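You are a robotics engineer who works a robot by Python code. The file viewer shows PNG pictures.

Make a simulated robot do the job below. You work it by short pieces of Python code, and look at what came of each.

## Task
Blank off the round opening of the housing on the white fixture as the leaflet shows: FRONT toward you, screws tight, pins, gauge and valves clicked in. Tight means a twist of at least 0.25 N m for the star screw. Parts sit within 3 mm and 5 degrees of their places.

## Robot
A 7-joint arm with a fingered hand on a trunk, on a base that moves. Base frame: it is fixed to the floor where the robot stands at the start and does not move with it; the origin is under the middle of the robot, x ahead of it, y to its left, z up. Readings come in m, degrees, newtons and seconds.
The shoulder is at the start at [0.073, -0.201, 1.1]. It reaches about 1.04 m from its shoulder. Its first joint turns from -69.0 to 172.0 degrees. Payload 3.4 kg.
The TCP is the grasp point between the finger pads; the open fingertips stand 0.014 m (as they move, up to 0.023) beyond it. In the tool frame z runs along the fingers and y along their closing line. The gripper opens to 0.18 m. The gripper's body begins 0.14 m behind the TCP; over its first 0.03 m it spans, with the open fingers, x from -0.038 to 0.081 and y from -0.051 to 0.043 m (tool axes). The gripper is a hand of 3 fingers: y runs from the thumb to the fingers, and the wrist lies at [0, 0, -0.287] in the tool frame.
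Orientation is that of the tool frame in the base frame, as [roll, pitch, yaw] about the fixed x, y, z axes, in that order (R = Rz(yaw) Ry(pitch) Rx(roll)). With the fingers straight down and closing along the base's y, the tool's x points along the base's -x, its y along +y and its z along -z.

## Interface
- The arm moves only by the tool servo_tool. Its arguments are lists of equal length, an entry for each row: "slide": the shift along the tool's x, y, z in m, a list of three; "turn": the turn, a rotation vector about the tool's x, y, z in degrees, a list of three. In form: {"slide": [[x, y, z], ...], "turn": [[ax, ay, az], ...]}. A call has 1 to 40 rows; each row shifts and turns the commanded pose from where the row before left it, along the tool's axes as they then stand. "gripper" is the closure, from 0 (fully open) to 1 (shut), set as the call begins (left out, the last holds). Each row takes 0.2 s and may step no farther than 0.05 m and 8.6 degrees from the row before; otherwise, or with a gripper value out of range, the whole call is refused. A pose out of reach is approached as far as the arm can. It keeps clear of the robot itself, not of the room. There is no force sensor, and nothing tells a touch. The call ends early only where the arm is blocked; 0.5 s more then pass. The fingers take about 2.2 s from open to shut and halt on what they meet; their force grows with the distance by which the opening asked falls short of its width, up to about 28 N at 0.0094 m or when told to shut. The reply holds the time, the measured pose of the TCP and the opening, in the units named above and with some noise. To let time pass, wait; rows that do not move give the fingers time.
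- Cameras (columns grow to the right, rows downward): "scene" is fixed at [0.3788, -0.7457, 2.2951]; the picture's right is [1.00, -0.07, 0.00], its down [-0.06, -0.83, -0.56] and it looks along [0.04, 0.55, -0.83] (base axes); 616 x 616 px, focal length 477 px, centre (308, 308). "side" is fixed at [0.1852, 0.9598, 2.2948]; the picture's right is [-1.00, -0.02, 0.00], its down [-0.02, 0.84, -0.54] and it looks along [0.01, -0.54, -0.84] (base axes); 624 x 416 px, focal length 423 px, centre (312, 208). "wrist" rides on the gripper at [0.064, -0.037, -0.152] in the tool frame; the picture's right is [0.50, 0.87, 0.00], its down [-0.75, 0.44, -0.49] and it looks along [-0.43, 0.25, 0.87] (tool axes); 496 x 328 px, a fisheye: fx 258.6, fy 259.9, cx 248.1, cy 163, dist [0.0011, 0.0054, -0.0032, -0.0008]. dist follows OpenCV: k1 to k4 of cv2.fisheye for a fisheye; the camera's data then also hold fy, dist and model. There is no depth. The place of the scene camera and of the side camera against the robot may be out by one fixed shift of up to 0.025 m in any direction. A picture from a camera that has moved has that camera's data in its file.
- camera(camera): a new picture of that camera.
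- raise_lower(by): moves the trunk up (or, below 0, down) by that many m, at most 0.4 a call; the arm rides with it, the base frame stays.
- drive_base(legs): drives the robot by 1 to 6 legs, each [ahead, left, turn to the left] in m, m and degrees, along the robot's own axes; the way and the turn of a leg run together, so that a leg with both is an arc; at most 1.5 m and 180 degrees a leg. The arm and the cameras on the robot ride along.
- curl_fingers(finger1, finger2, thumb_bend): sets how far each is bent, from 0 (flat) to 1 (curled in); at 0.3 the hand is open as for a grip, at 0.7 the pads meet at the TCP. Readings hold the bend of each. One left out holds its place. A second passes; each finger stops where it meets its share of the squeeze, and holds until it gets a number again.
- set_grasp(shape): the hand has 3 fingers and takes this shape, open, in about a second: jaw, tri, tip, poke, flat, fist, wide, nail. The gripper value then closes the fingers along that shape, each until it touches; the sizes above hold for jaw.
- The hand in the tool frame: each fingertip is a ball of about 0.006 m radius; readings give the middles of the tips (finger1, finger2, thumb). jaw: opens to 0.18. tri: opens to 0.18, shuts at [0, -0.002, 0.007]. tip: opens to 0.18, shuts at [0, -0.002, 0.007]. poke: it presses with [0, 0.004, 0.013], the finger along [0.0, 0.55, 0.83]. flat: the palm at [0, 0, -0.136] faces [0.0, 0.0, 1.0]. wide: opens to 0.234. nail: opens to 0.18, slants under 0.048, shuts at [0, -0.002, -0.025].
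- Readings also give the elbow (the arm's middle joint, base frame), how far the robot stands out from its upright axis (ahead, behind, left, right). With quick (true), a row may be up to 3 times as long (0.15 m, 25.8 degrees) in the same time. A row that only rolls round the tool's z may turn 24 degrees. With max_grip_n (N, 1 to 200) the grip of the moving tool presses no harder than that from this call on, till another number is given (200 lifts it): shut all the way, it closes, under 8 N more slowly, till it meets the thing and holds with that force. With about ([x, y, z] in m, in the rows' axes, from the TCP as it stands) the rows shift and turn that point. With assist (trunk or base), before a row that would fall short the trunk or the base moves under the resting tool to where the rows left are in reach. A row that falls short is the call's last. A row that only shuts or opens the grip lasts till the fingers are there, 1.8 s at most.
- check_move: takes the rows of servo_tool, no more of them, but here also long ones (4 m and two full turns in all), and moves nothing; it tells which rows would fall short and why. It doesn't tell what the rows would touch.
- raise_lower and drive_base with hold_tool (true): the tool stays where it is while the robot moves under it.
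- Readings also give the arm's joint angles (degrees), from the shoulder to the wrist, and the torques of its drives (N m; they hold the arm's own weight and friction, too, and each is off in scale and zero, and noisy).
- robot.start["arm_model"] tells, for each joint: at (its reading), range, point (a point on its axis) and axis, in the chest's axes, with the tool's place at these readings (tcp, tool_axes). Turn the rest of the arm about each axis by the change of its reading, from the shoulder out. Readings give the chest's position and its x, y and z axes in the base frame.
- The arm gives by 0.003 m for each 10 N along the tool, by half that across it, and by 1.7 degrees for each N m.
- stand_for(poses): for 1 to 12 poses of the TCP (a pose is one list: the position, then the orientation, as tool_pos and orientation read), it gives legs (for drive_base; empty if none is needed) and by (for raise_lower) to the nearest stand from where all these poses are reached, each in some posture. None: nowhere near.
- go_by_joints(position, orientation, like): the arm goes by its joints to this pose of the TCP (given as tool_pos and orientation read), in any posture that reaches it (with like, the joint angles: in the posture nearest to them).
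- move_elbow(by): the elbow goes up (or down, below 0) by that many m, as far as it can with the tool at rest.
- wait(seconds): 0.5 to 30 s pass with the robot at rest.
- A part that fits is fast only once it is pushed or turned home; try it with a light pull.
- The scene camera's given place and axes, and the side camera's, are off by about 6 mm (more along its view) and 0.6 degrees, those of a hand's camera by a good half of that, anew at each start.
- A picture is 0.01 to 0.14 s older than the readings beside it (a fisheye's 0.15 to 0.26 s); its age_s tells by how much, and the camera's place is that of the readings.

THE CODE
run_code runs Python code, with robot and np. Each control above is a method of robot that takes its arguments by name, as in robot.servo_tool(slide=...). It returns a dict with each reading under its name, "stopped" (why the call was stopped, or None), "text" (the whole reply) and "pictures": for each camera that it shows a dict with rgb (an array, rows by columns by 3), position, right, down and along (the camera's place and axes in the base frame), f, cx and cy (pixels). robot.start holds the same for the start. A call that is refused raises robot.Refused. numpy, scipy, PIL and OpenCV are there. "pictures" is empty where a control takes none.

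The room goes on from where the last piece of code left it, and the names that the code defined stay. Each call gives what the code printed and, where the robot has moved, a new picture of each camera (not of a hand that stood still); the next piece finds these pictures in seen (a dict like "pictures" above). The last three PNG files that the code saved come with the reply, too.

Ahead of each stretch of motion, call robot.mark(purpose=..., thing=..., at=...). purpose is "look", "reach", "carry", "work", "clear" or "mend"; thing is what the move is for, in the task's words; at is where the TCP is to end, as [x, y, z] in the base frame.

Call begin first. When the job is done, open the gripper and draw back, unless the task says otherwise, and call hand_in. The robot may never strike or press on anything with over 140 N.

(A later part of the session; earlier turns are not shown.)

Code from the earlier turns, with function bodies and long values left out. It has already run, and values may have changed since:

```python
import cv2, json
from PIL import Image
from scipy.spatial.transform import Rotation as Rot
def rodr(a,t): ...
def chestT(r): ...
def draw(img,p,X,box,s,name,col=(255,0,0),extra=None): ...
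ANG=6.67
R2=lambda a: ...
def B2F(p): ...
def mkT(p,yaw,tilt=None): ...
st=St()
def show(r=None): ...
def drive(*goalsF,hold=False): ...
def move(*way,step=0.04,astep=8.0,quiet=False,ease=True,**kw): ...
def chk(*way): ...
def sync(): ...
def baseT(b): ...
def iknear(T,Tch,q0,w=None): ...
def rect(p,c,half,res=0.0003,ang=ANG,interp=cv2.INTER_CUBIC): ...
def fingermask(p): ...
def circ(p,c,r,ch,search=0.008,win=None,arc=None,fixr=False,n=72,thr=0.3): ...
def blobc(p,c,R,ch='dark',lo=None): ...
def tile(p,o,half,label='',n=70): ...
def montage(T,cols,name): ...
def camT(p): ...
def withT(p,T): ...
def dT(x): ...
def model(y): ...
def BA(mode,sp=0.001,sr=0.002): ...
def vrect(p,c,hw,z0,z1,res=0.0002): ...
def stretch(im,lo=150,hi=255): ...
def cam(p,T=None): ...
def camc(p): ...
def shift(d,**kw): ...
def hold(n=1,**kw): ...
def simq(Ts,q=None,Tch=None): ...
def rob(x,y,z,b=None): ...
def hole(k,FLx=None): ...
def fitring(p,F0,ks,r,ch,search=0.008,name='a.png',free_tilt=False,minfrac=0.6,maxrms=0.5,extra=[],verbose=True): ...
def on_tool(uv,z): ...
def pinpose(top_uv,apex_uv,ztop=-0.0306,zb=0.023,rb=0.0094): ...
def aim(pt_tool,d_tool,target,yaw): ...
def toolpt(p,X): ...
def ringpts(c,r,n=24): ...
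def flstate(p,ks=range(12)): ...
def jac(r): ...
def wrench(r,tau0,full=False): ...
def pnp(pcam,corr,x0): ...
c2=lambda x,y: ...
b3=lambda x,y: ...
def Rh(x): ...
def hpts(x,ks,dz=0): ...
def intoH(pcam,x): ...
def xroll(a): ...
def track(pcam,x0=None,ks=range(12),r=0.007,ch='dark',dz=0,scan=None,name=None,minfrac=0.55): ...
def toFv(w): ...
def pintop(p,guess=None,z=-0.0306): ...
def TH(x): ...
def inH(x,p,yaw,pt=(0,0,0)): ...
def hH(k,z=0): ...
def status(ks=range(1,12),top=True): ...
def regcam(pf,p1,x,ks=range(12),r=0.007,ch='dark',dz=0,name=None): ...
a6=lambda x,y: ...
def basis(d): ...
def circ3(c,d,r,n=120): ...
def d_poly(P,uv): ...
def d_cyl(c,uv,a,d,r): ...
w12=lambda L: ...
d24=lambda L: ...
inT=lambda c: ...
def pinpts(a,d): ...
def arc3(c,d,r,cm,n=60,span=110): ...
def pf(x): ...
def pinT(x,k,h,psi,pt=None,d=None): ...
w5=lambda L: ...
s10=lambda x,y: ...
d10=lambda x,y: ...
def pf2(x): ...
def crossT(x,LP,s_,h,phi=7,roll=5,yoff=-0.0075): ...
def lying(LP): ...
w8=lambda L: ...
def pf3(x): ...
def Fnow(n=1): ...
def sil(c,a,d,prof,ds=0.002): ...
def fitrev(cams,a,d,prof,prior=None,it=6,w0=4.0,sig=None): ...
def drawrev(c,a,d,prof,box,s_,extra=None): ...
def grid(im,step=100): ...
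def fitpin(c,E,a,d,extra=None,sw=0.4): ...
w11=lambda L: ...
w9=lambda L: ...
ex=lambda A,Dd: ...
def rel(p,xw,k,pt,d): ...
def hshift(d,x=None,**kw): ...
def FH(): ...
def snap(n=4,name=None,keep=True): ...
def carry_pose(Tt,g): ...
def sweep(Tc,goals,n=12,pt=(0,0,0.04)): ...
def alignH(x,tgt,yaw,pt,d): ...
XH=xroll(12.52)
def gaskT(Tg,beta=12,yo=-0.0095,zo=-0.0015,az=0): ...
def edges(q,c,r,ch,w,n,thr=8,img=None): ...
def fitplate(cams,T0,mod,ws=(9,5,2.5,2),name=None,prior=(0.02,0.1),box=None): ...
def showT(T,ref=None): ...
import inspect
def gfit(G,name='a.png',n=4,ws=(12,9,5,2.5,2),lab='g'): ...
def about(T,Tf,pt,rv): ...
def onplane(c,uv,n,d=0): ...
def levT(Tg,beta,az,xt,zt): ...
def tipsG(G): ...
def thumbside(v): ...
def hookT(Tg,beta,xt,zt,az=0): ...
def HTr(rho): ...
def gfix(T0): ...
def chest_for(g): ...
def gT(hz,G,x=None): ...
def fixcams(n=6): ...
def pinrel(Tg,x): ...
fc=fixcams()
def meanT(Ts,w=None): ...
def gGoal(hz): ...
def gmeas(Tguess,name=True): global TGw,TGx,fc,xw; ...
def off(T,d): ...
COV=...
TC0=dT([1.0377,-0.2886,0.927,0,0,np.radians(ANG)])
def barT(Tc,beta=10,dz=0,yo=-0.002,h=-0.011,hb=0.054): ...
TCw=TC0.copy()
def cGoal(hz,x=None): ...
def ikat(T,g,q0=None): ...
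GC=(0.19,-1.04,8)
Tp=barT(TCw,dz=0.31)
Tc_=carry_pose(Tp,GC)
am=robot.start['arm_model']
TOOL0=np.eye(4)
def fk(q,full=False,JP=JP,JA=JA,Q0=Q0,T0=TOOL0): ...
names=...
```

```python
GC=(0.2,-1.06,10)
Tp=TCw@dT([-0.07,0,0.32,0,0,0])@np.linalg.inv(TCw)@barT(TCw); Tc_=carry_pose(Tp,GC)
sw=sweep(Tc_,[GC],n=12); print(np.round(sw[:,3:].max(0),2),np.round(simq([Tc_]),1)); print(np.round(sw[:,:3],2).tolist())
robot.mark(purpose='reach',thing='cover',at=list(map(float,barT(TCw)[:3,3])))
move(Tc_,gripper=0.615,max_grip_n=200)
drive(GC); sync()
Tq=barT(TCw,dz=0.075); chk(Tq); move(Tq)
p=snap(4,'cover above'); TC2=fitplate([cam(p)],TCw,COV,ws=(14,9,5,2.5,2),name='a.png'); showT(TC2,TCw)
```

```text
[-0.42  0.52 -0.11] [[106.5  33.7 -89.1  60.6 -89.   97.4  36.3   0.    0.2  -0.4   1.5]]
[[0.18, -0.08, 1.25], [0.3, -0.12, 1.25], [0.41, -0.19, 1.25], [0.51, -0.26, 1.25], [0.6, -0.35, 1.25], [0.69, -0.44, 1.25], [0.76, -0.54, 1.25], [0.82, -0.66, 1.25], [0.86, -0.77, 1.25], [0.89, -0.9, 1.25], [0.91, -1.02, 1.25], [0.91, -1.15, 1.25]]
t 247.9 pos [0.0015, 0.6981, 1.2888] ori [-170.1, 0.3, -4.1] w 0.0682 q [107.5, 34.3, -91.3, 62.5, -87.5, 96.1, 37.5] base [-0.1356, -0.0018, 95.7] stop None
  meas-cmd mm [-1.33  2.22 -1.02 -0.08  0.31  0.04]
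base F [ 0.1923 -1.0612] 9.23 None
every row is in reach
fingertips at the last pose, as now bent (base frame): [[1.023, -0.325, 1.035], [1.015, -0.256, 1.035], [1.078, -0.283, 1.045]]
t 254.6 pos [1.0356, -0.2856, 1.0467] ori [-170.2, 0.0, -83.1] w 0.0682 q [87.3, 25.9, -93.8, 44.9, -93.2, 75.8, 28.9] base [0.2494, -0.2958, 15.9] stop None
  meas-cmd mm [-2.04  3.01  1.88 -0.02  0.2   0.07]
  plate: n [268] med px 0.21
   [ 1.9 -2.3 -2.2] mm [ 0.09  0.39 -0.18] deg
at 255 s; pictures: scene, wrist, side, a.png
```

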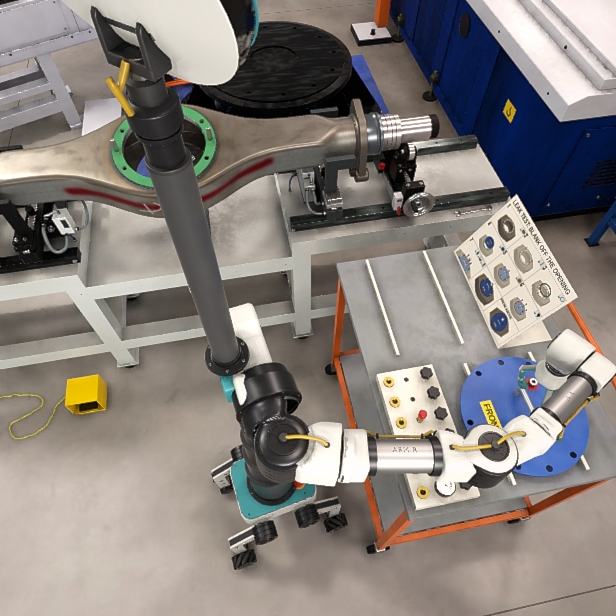

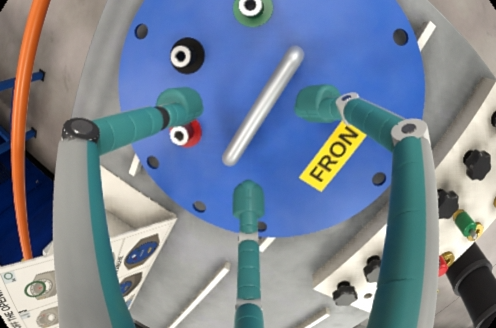

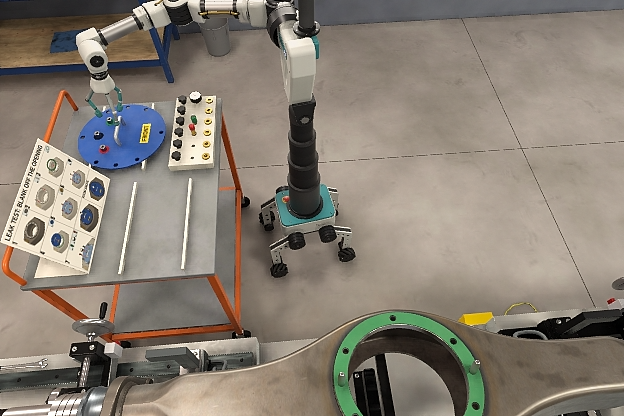

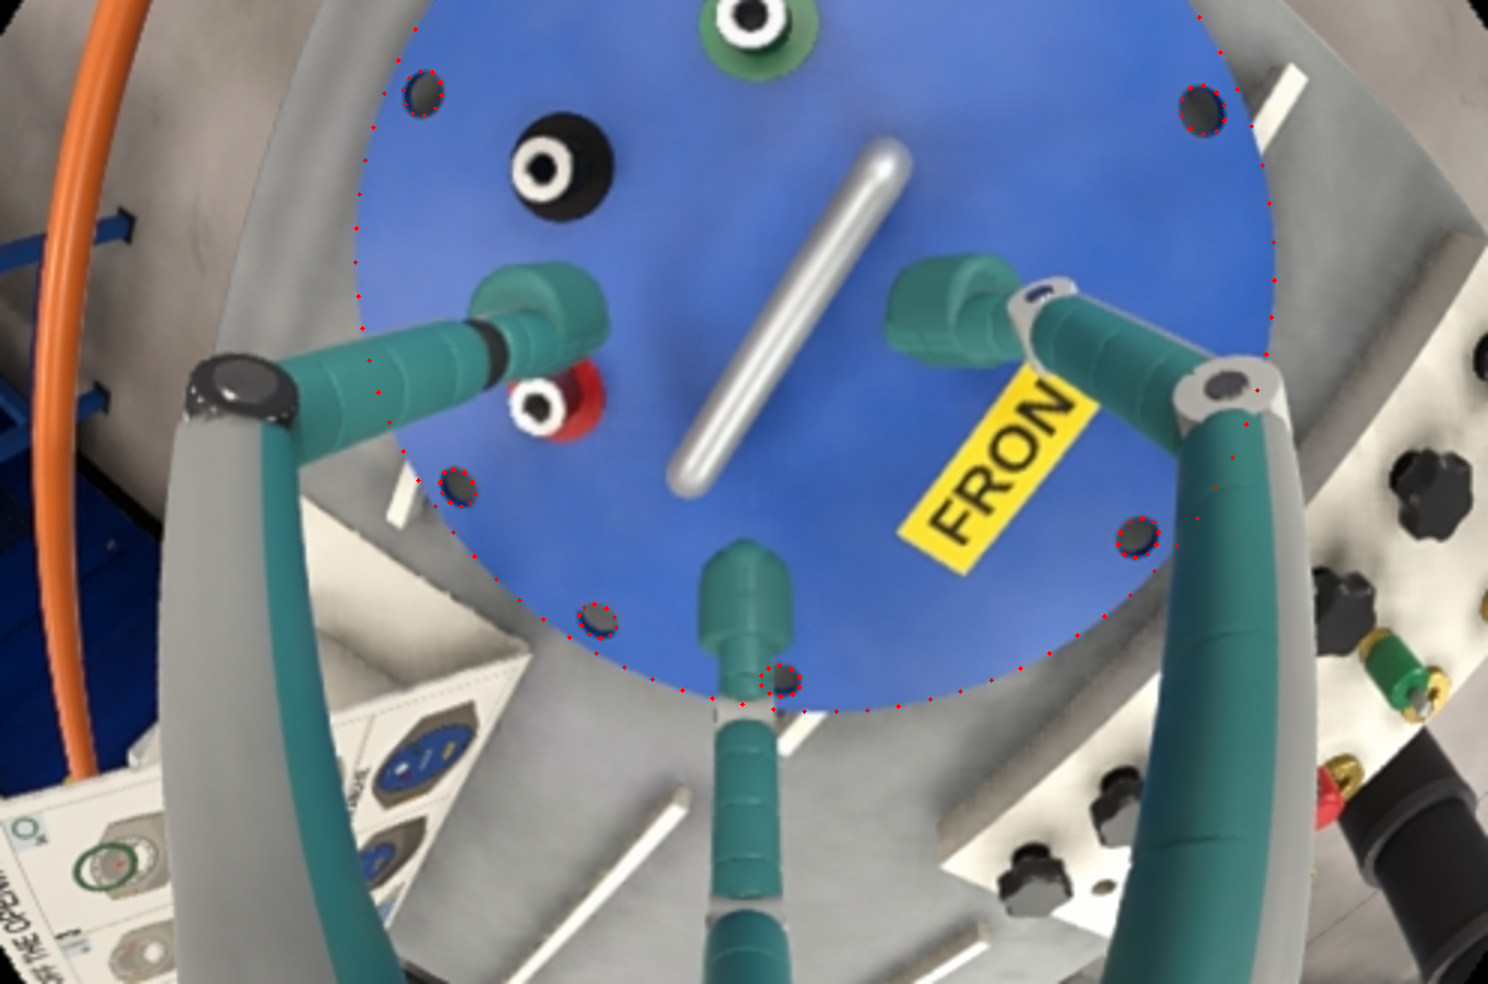

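```python
q=withT(cam(p),np.linalg.inv(TC2)@camT(cam(p)))
im,xy=rect(q,[0,0,0.054],(0.04,0.085),0.0002,ang=0); im=im.copy(); cv2.line(im,(200,0),(200,850),(255,0,0),1); cv2.line(im,(0,425),(400,425),(255,0,0),1)
for y_ in (-0.061,0.061): cv2.circle(im,(200,int(425-y_/0.0002)),35,(255,0,0),1)
Image.fromarray(im).save('a.png'); print(q['position'])
SOCK={}
for nm,c0,ch in (('red',(0.0625,0.0795),'red'),('black',(0.101,0),'dark'),('green',(0.0625,-0.0795),'green')):
    o=circ(q,np.r_[c0,0.0005],0.021,ch,0.004)
    print(nm,'disc',None if o is None else (np.round(o['c']*1000,1),round(o['r']*1000,1),round(o['frac'],2)))
    for h in (0.018,0.020,0.022):
        o=circ(q,np.r_[c0,h],0.005,'dark',0.004); o2=circ(q,np.r_[c0,h],0.0115,'bright',0.004); print('   top',h,np.round(o['c']*1000,1),round(o['r']*2000,1),np.round(o2['c']*1000,1),round(o2['r']*2000,1))
```

```text
[ 0.0045 -0.0568  0.2758]
red disc (array([62.5, 80.2,  0.5]), np.float64(21.6), 0.43)
   top 0.018 [62.  80.6 18. ] 11.3 [62.2 80.5 18. ] 23.0
   top 0.02 [61.5 79.6 20. ] 11.3 [61.7 79.4 20. ] 22.8
   top 0.022 [61.1 78.5 22. ] 11.2 [61.3 78.4 22. ] 22.6
black disc (array([99.7,  0.4,  0.5]), np.float64(20.8), 0.92)
   top 0.018 [99.7  0.4 18. ] 11.1 [99.8  0.5 18. ] 22.8
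   top 0.02 [99. -0. 20.] 11.0 [99.1  0.1 20. ] 22.6
   top 0.022 [98.2 -0.5 22. ] 10.9 [98.3 -0.4 22. ] 22.4
green disc (array([ 61.6, -79.5,   0.5]), np.float64(20.9), 0.56)
   top 0.018 [ 61.8 -79.5  18. ] 11.5 [ 61.7 -79.4  18. ] 22.3
   top 0.02 [ 61.4 -79.3  20. ] 11.4 [ 61.3 -79.2  20. ] 22.1
   top 0.022 [ 60.9 -79.1  22. ] 11.3 [ 60.9 -79.   22. ] 22.0
at 255 s; pictures: a.png
```

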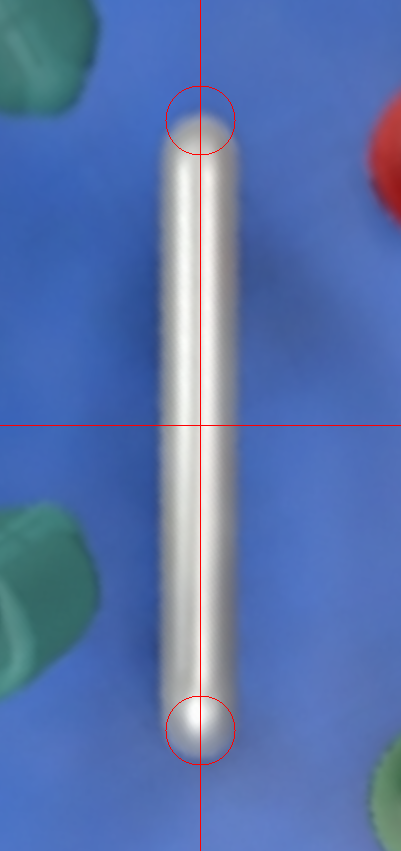

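```python
TCl=TC2.copy(); TCl[:3,:3]=(TCw@dT([0,0,0,0,0,np.radians(-0.18)]))[:3,:3]
Tg=barT(TCl,yo=0.001,h=-0.011)
robot.mark(purpose='reach',thing='cover',at=list(map(float,Tg[:3,3])))
move(Tg,step=0.02); tau0=np.array(st.r['joint torques'])
hold(1,gripper=1.0); hold(2,quiet=True)
print(st.r['bend'],st.r['fingertips'],np.round(toFv(Fnow()),1))
def cfit(G,name='a.png',n=2,ws=(14,9,5,2.5,2),ref=None):
    p=snap(n,'cover'); T=fitplate([cam(p)],p['T']@G,COV,ws=ws,name=name); Gn=np.linalg.inv(p['T'])@T
    print('in hand vs before',end=''); showT(Gn,G); print('vs rest',end=''); showT(T,TCl if ref is None else ref)
    print('bar in tool',np.round((Gn@[0,0,0.054,1])[:3]*1000,1),'tips in cover',[np.round((np.linalg.inv(Gn)@np.r_[t,1])[:3]*1000,1).tolist() for t in st.r['fingertips']],st.r['bend'])
    return Gn,T
C1,TC3=cfit(np.linalg.inv(st.T)@TCl)
```

```text
t 256.3 pos [1.0417, -0.2921, 0.9676] ori [-170.2, 0.0, -83.2] w 0.0682 q [80.9, 23.2, -93.9, 38.3, -93.8, 69.6, 25.6] base [0.2493, -0.2958, 15.9] stop None
  meas-cmd mm [-1.04 -1.8  -0.49 -0.02  0.2   0.15]
t 259.0 pos [1.0398, -0.2907, 0.9672] ori [-170.2, -0.1, -83.1] w 0.0 q [80.8, 23.3, -94.0, 38.5, -93.9, 69.5, 25.7] base [0.2493, -0.2958, 15.9] stop None
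  meas-cmd mm [-2.94 -0.4  -0.89 -0.12  0.19  0.25]
[0.71, 0.7, 0.69] [[0.0027, 0.0038, 0.0071], [-0.0041, 0.0033, 0.0067], [0.0005, -0.004, 0.0051]] [ -2.8   0.6 -11.1]
  plate: n [216] med px 0.17
in hand vs before   [1.6 3.4 6.1] mm [ 0.08 -0.23 -0.33] deg
vs rest   [1.4 3.4 6.2] mm [ 0.08  0.07 -0.08] deg
bar in tool [ -3.4  -1.4 -16.8] tips in cover [[-1.0, -6.1, 29.6], [-0.6, 0.7, 30.0], [6.3, -3.9, 32.8]] [0.71, 0.7, 0.69]
at 260 s; pictures: scene, wrist, side, a.png
```

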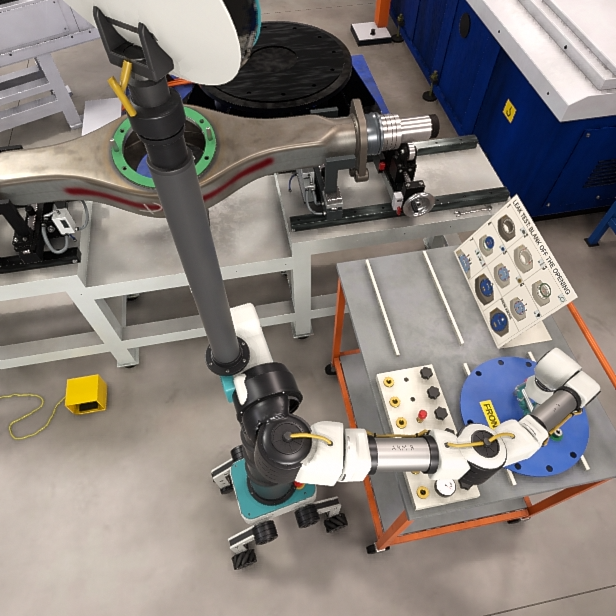

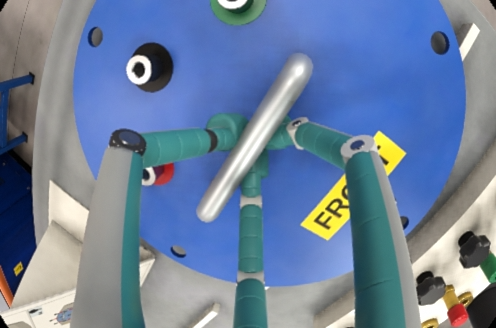

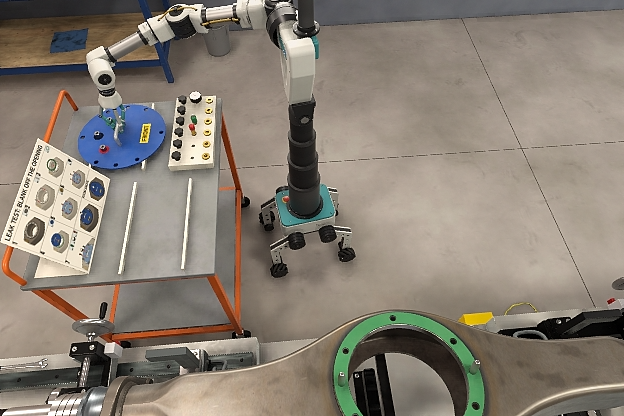

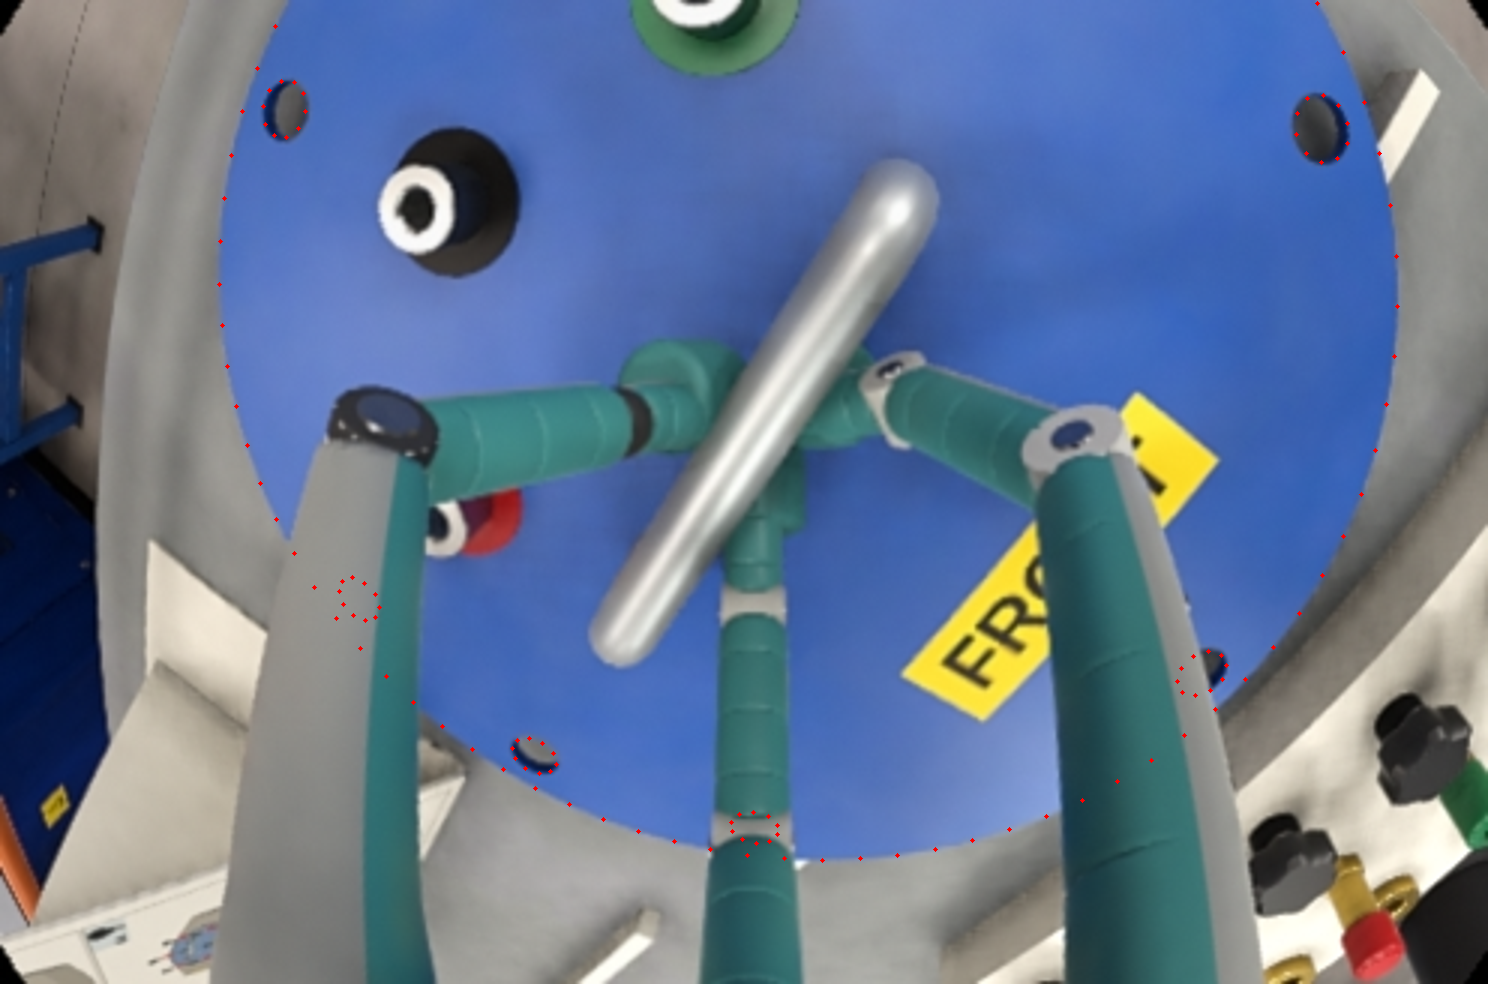

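```python
robot.mark(purpose='carry',thing='cover',at=list(map(float,barT(cGoal(0),yo=-0.0014,h=-0.0168)[:3,3])))
shift([0,0,0.035],step=0.011)
print(st.r['bend'],st.r['fingertips'],np.round(toFv(Fnow()),1))
C2,TC4=cfit(C1)
```

```text
t 261.7 pos [1.0411, -0.2898, 1.0042] ori [-170.3, 0.0, -83.1] w 0.0028 q [84.0, 25.1, -93.9, 42.6, -94.0, 72.7, 27.7] base [0.2494, -0.2957, 15.9] stop None
  meas-cmd mm [-1.64  0.5   1.11 -0.04  0.3   0.25]
[0.71, 0.7, 0.69] [[0.0027, 0.0038, 0.0071], [-0.0041, 0.0033, 0.0067], [0.0005, -0.004, 0.0051]] [  0.1   1.3 -23.4]
  plate: n [221] med px 0.15
in hand vs before   [-1.7 -1.8 -0.4] mm [-1.7   1.76  0.19] deg
vs rest   [-0.4  1.7 40.7] mm [-1.62  1.84  0.11] deg
bar in tool [ -3.2  -1.3 -16.4] tips in cover [[-0.2, -5.2, 29.8], [0.2, 1.6, 30.5], [7.0, -3.1, 33.4]] [0.71, 0.7, 0.69]
at 262 s; pictures: scene, wrist, side, a.png
```

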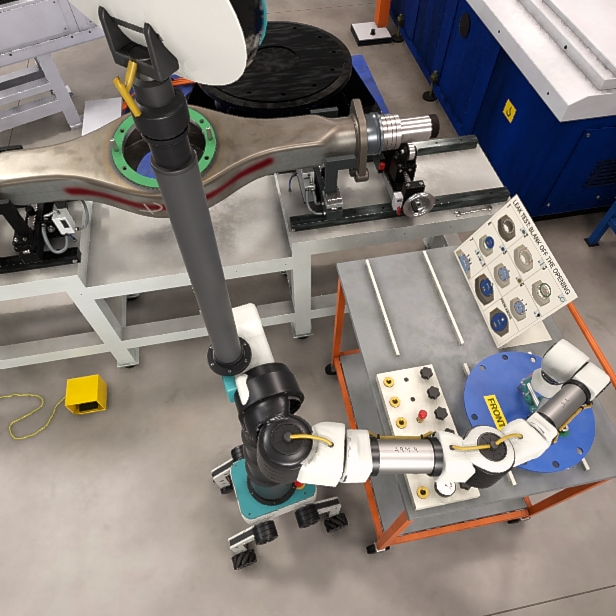

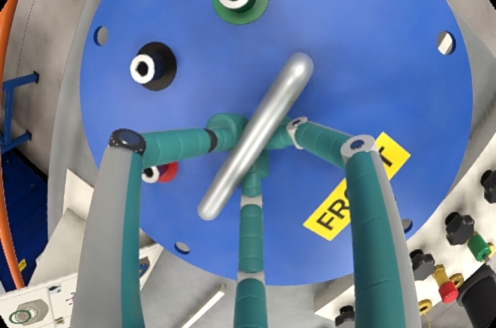

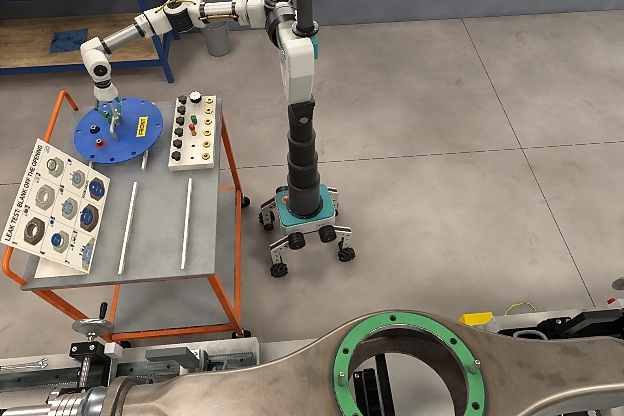

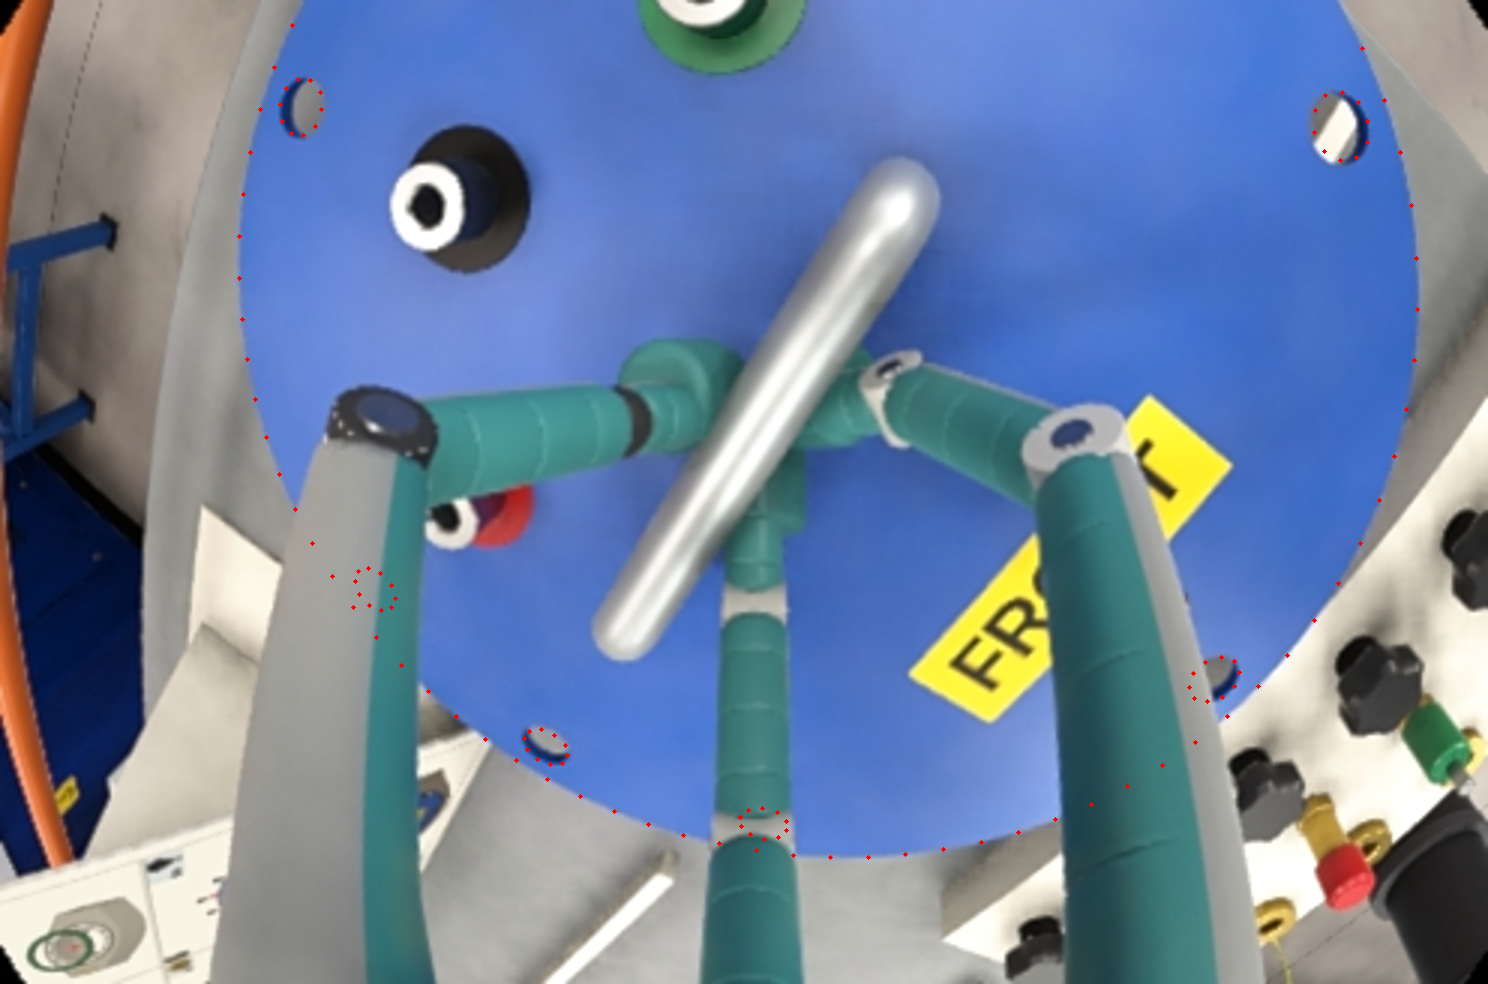

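```python
GF2=(-0.15,-0.72,94)
Tlev=dT(np.r_[hpts(XH,[0,6],0.054).mean(0)[:2],1.282,0,0,np.radians(ANG+90)])
Tt=Tlev@np.linalg.inv(TCl)@barT(TCl,yo=-0.0013,h=-0.0164); Tt[:3,3]+=Tlev[:3,:3]@[0,-0.003,0]
Tc_=carry_pose(Tt,GF2); print(np.round(B2F(Tc_[:3,3]),3),np.round(B2F(st.T[:3,3]),3)); showT(Tc_,st.T)
sw=sweep(Tc_@C2,[GF2],n=12,pt=(0,0,0)); print(np.round(sw[:,3:].max(0),2),np.round(sw[:,:3],2).tolist())
Tm_=st.T.copy(); Tm_[:3,3]+=np.r_[R2(ANG)@[-0.05,0.0],0.21]
print(np.round(simq([Tm_,Tc_]),1)); t=chk(Tm_,Tc_)
if 'every row' in t:
    move(Tm_,Tc_,step=0.03,astep=2)
    print(st.r['bend'],st.r['fingertips'])
    C3,TC5=cfit(C2)
```

```text
[ 0.9   -1.154  1.32 ] [ 0.981 -1.148  1.003]
   [   6.1   25.1 -325.8] mm [-0.   -0.91 -5.17] deg
[-0.42  0.52 -0.14] [[0.9, -1.02, 1.28], [0.88, -0.89, 1.28], [0.85, -0.76, 1.28], [0.81, -0.64, 1.28], [0.74, -0.52, 1.28], [0.67, -0.42, 1.28], [0.58, -0.32, 1.28], [0.48, -0.23, 1.28], [0.37, -0.16, 1.28], [0.26, -0.1, 1.28], [0.13, -0.06, 1.28], [0.01, -0.03, 1.28]]
[[100.8  32.5 -91.3  59.5 -90.9  90.2  36.    0.    0.6  -1.4   1.5]
 [109.   33.7 -88.8  61.  -87.6  99.2  31.3   0.    0.6  -1.4   1.5]]
every row is in reach
fingertips at the last pose, as now bent (base frame): [[0.96, -0.309, 1.312], [0.958, -0.302, 1.313], [0.967, -0.304, 1.315]]
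t 265.5 pos [0.9624, -0.3056, 1.3222] ori [-170.3, 0.0, -78.1] w 0.0027 q [109.3, 33.0, -88.9, 60.1, -87.2, 99.5, 31.3] base [0.2493, -0.2958, 15.9] stop None
  meas-cmd mm [-0.27  0.21  2.58 -0.06  0.29 -0.  ]
[0.71, 0.7, 0.69] [[0.0027, 0.0038, 0.0071], [-0.0041, 0.0033, 0.0067], [0.0005, -0.004, 0.0051]]
  plate: n [221] med px 0.15
in hand vs before   [0.4 0.2 0.4] mm [-0.23  0.23 -0.09] deg
vs rest   [-81.4  -4.5 357.6] mm [-1.94  1.98  5.02] deg
bar in tool [ -3.7  -1.9 -16.6] tips in cover [[-0.7, -5.6, 29.4], [-0.4, 1.2, 30.1], [6.5, -3.5, 33.1]] [0.71, 0.7, 0.69]
at 266 s; pictures: scene, wrist, side, a.png
```

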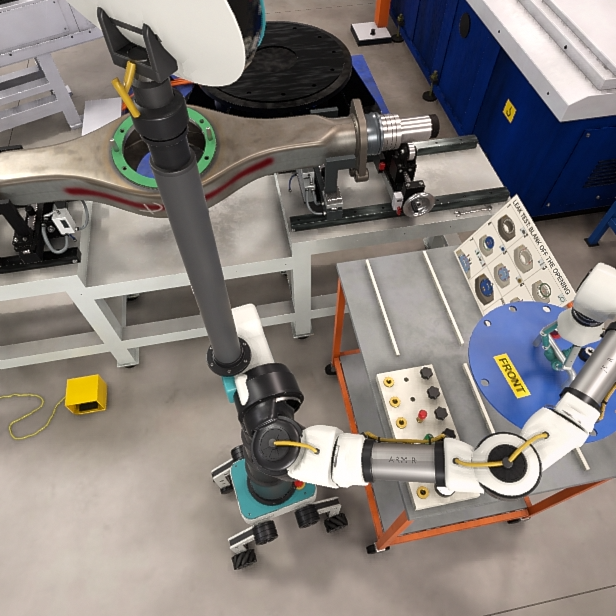

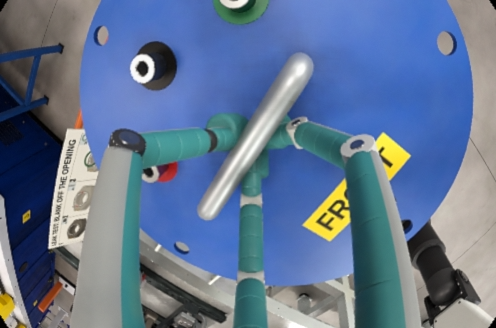

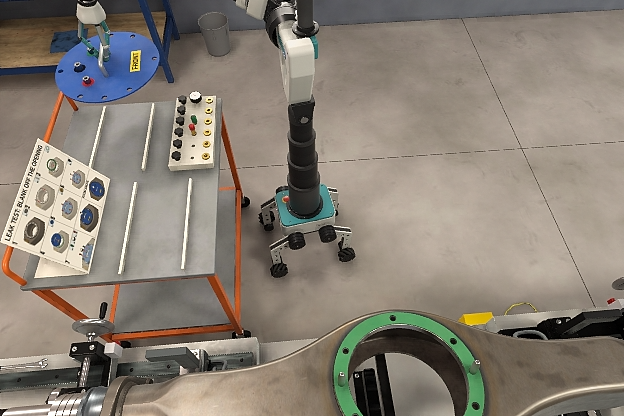

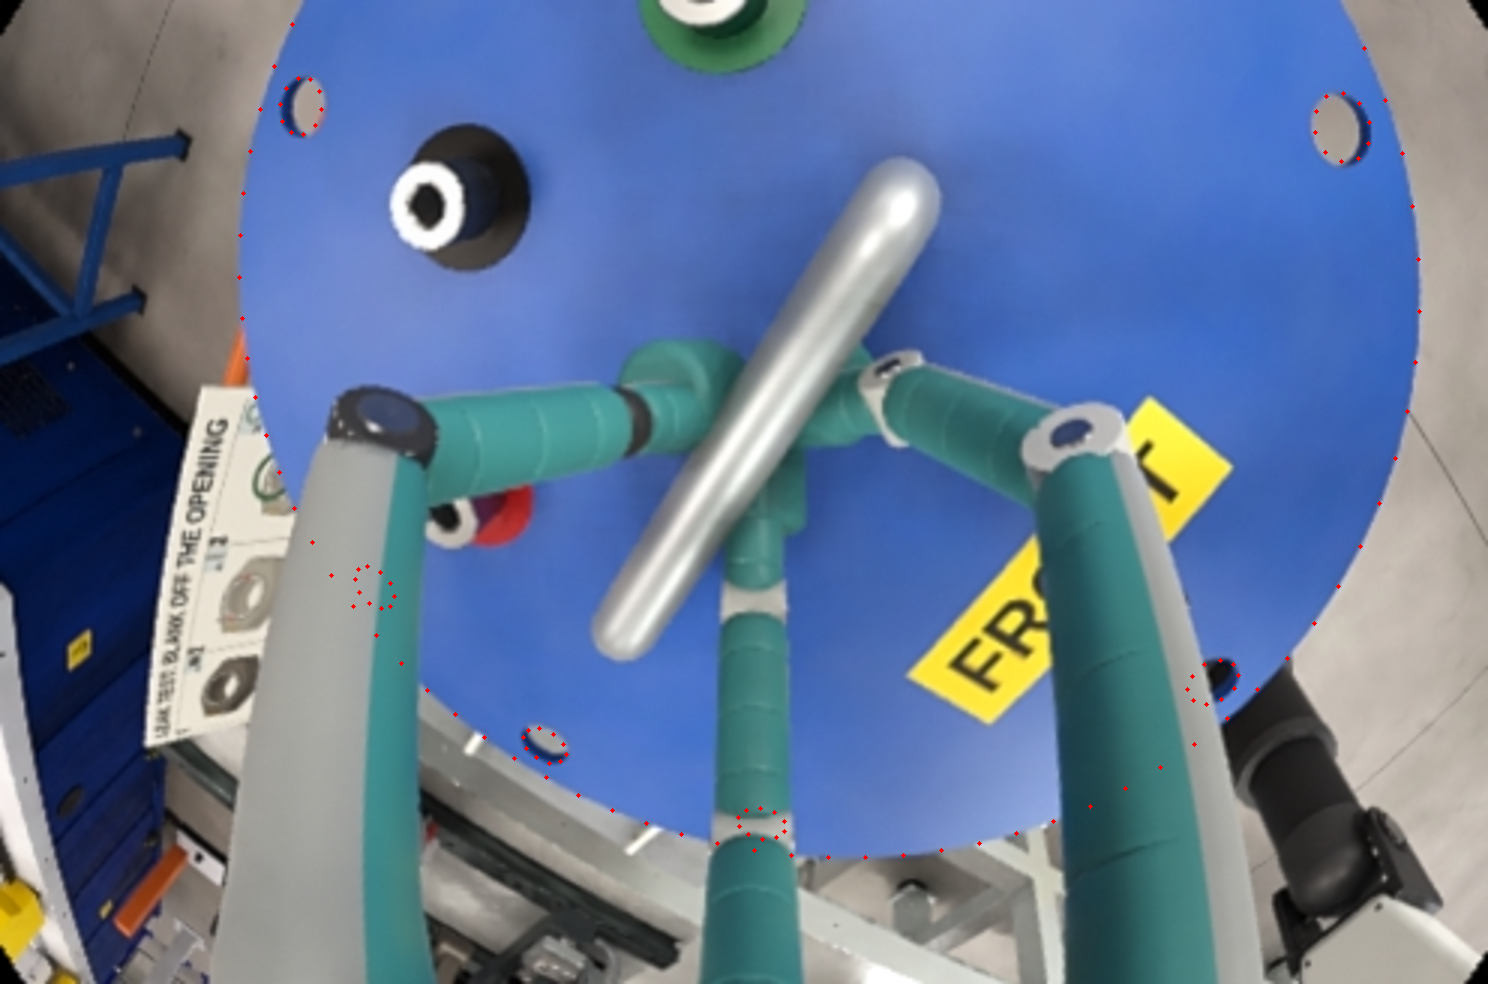

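```python
drive(GF2); print(sync()); show()
C4,TC6=cfit(C3,ref=cGoal(0))
def cmeas(Tguess,wr=True):
    global TCx,TCw_,fc
    fc=fixcams(); TCx=fitplate(fc,Tguess,COV,ws=(14,9,5,2.5,2,2)); pinrel(TCx,XH)
    p=snap(3,'cover over flange'); TCw_=fitplate([cam(p)],Tguess,COV,ws=(14,9,5,2.5,2)); pinrel(TCw_,XH)
    P=np.vstack([circ3(np.array(cc,float),np.array([0,0,1.]),r,max(n//4,8)) for cc,r,sg,n in COV['circles']])
    PT=hpts(XH,[0,6],0.054)
    for c,nm,box in ((fc[0],'b.png',(90,75,230,195)),(fc[1],'c.png',(320,280,510,416))):
        im=draw(c['rgb'],c,np.vstack([P@TCx[:3,:3].T+TCx[:3,3],PT]),box,7,nm)
    im=draw(p['rgb'],cam(p),np.vstack([P@TCw_[:3,:3].T+TCw_[:3,3],PT]),(0,0,496,328),3,'a.png')
cmeas(TC6)
```

```text
base F [-0.1476 -0.7267] 94.83 None
[ 2.5   1.4   0.22 -0.31  0.17  0.03]
t 269.8 pos [-0.0565, 0.7076, 1.3207] ori [-170.5, 0.2, 7.2] w 0.0027 q [109.1, 33.5, -88.9, 60.3, -87.2, 99.4, 31.1] base [-0.1271, -0.0031, 101.5] stop None
  plate: n [214] med px 0.19
in hand vs before   [ 0.7 -0.8 -0. ] mm [-0.63 -0.37 -0.24] deg
vs rest   [  7.8   2.8 109. ] mm [-2.27 14.41  0.33] deg
bar in tool [ -3.4  -2.3 -16.5] tips in cover [[-1.2, -5.1, 29.4], [-0.9, 1.7, 30.2], [6.0, -3.0, 33.0]] [0.71, 0.7, 0.74]
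  plate: n [136, 133] med px 0.23
  right hole - pin [  1.1   8.6 126.4] left hole - pin [  1.6   7.1 108.1] rot [-13.12  -3.14  -0.11]
  plate: n [215] med px 0.18
  right hole - pin [ -2.9   9.7 126.4] left hole - pin [ -2.6   6.1 113.5] rot [-14.43  -2.26   0.33]
at 270 s; pictures: scene, wrist, side, b.png, c.png, a.png
```

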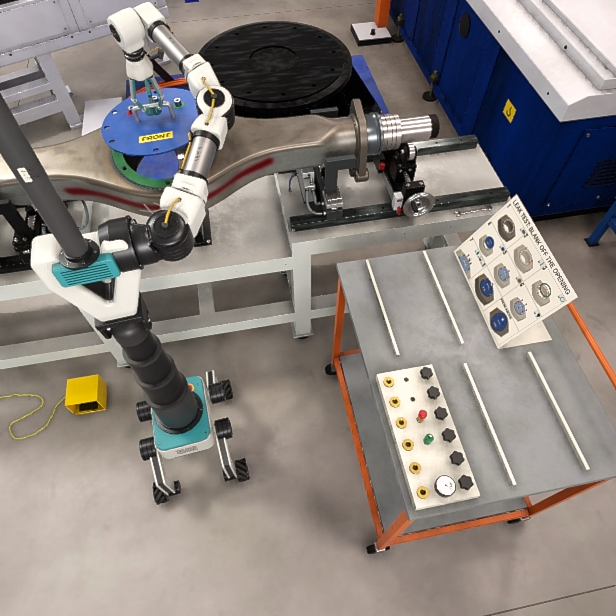

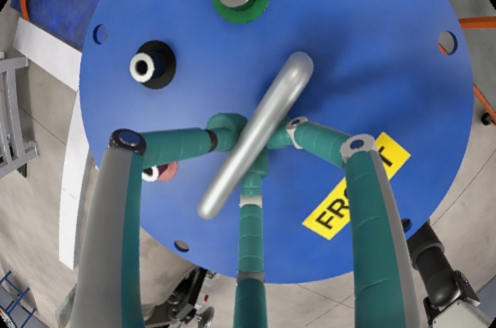

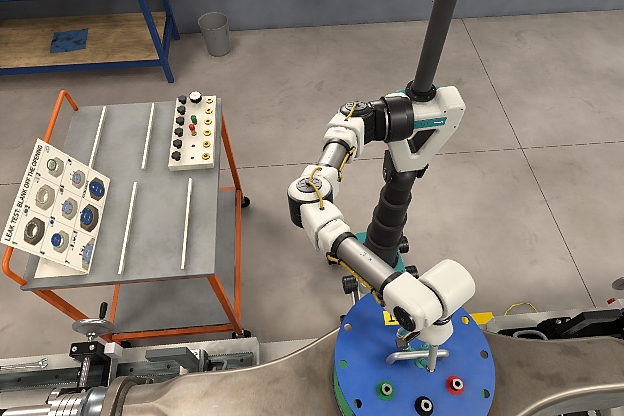

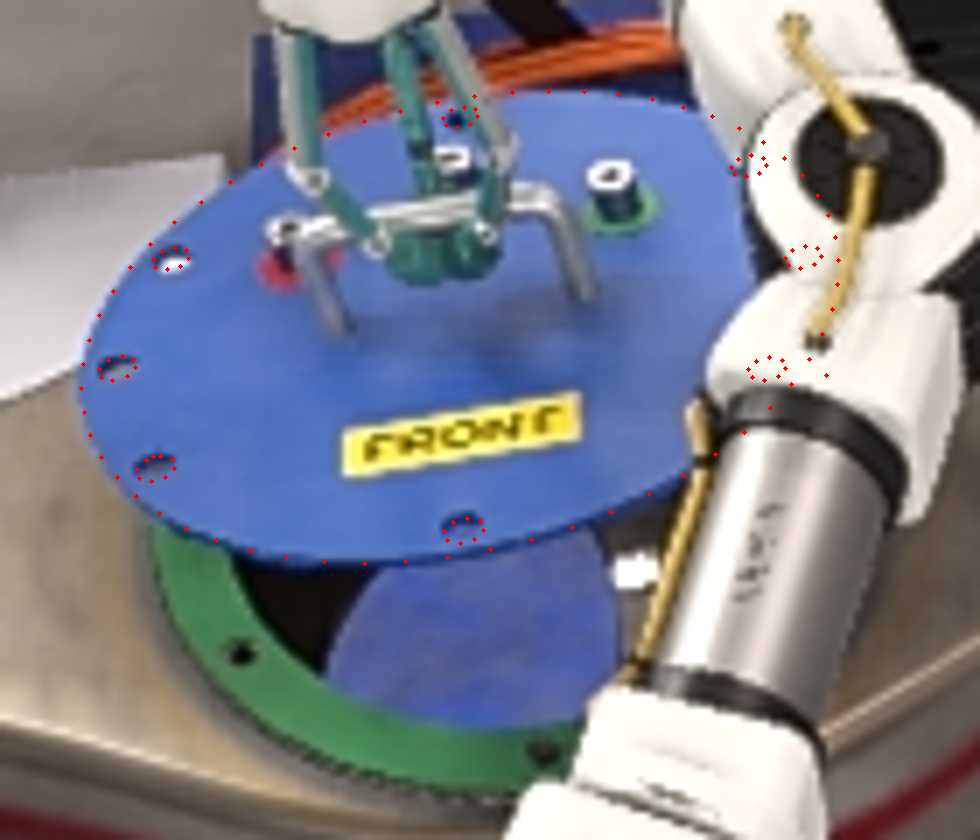

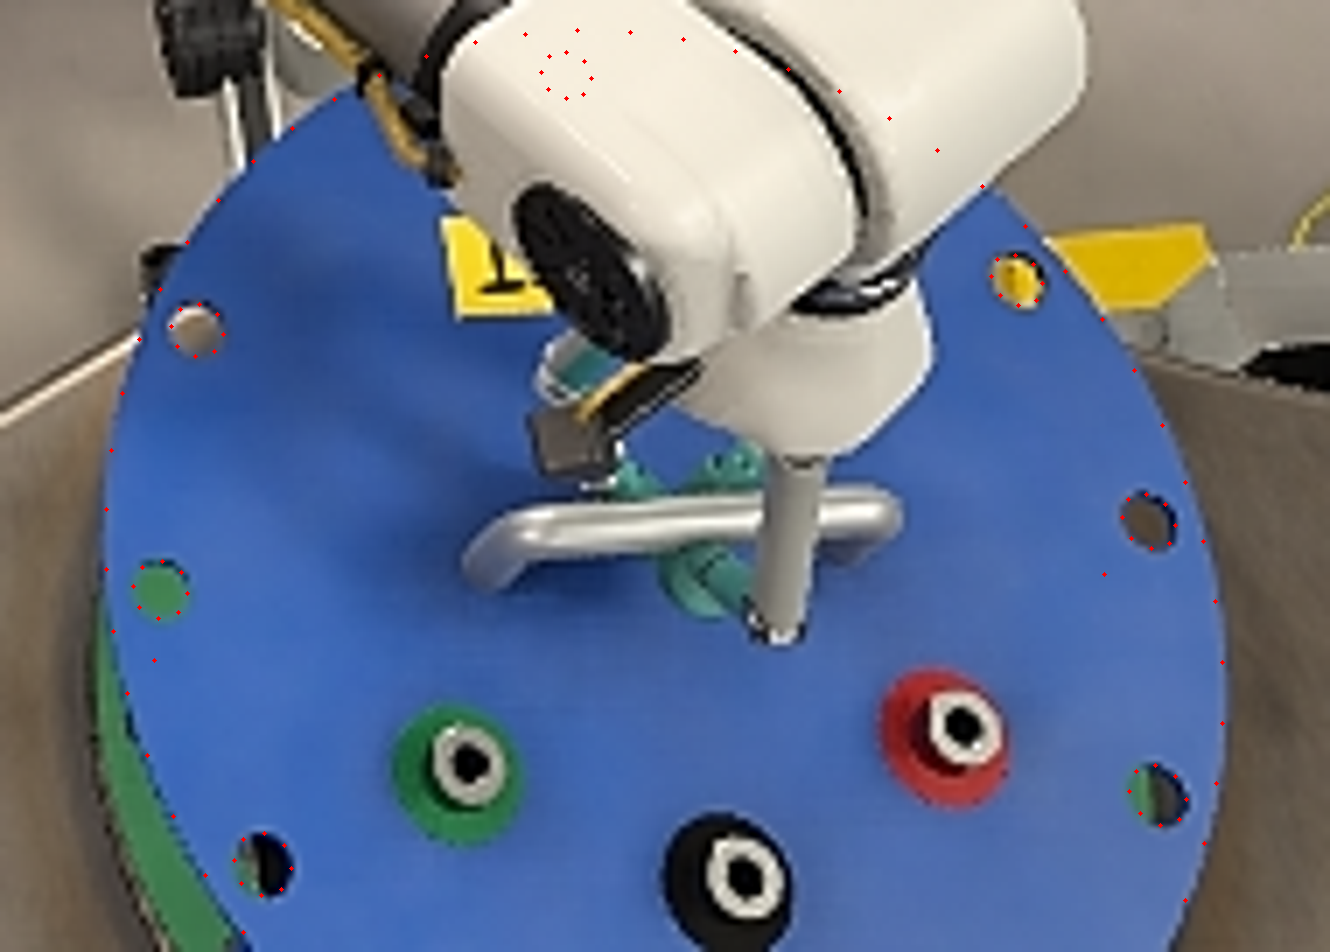

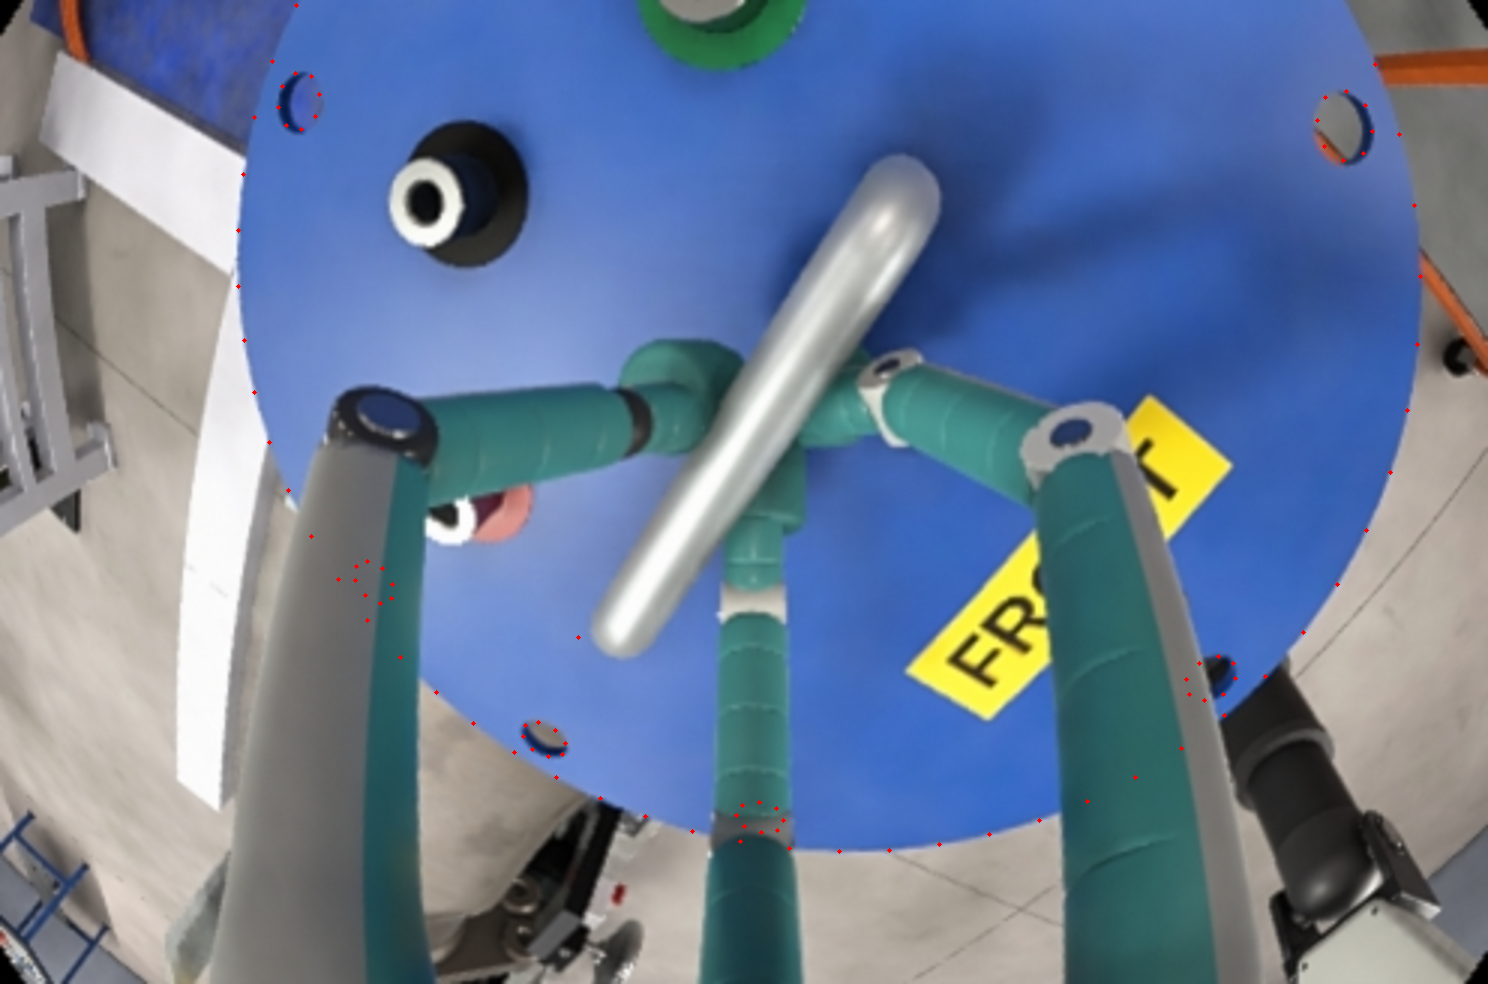

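```python
Te=meanT([TCx,TCw_],[2,1]); Cc=np.linalg.inv(st.T)@Te
T1=cGoal(0.066)@np.linalg.inv(Cc); chk(T1)
move(T1,step=0.012,astep=2.5)
C5,TC7=cfit(C4,name=None,ref=cGoal(0),ws=(24,20,14,9,5,2.5,2))
cmeas(TC7); tau0=np.array(st.r['joint torques'])
```

```text
every row is in reach
fingertips at the last pose, as now bent (base frame): [[-0.053, 0.698, 1.27], [-0.06, 0.697, 1.271], [-0.057, 0.704, 1.275]]
t 272.5 pos [-0.0575, 0.6997, 1.2779] ori [-156.9, 2.4, 7.9] w 0.0022 q [105.7, 44.6, -88.1, 83.3, -94.7, 85.3, 42.7] base [-0.1274, -0.0033, 101.5] stop None
  meas-cmd mm [-1.32  1.17 -0.06 -0.26 -0.21 -0.15]
  plate: n [219] med px 0.21
in hand vs before   [-7.5 -2.1  0.5] mm [-2.29  8.17  0.14] deg
vs rest   [-8.   0.4 68.5] mm [-2.17  9.01  0.39] deg
bar in tool [ -3.5  -2.4 -16.4] tips in cover [[2.1, -4.2, 29.4], [0.5, 2.0, 30.7], [8.8, -2.3, 34.0]] [0.71, 0.7, 0.74]
  plate: n [198, 143] med px 0.26
  right hole - pin [-1.2 -5.9 82.1] left hole - pin [-1.1 -8.1 72.1] rot [-7.83 -1.74  0.26]
  plate: n [218] med px 0.22
  right hole - pin [-0.5 -6.3 85.7] left hole - pin [-0.2 -9.6 73.2] rot [-9.01 -2.17  0.39]
at 273 s; pictures: scene, wrist, side, b.png, c.png, a.png
```

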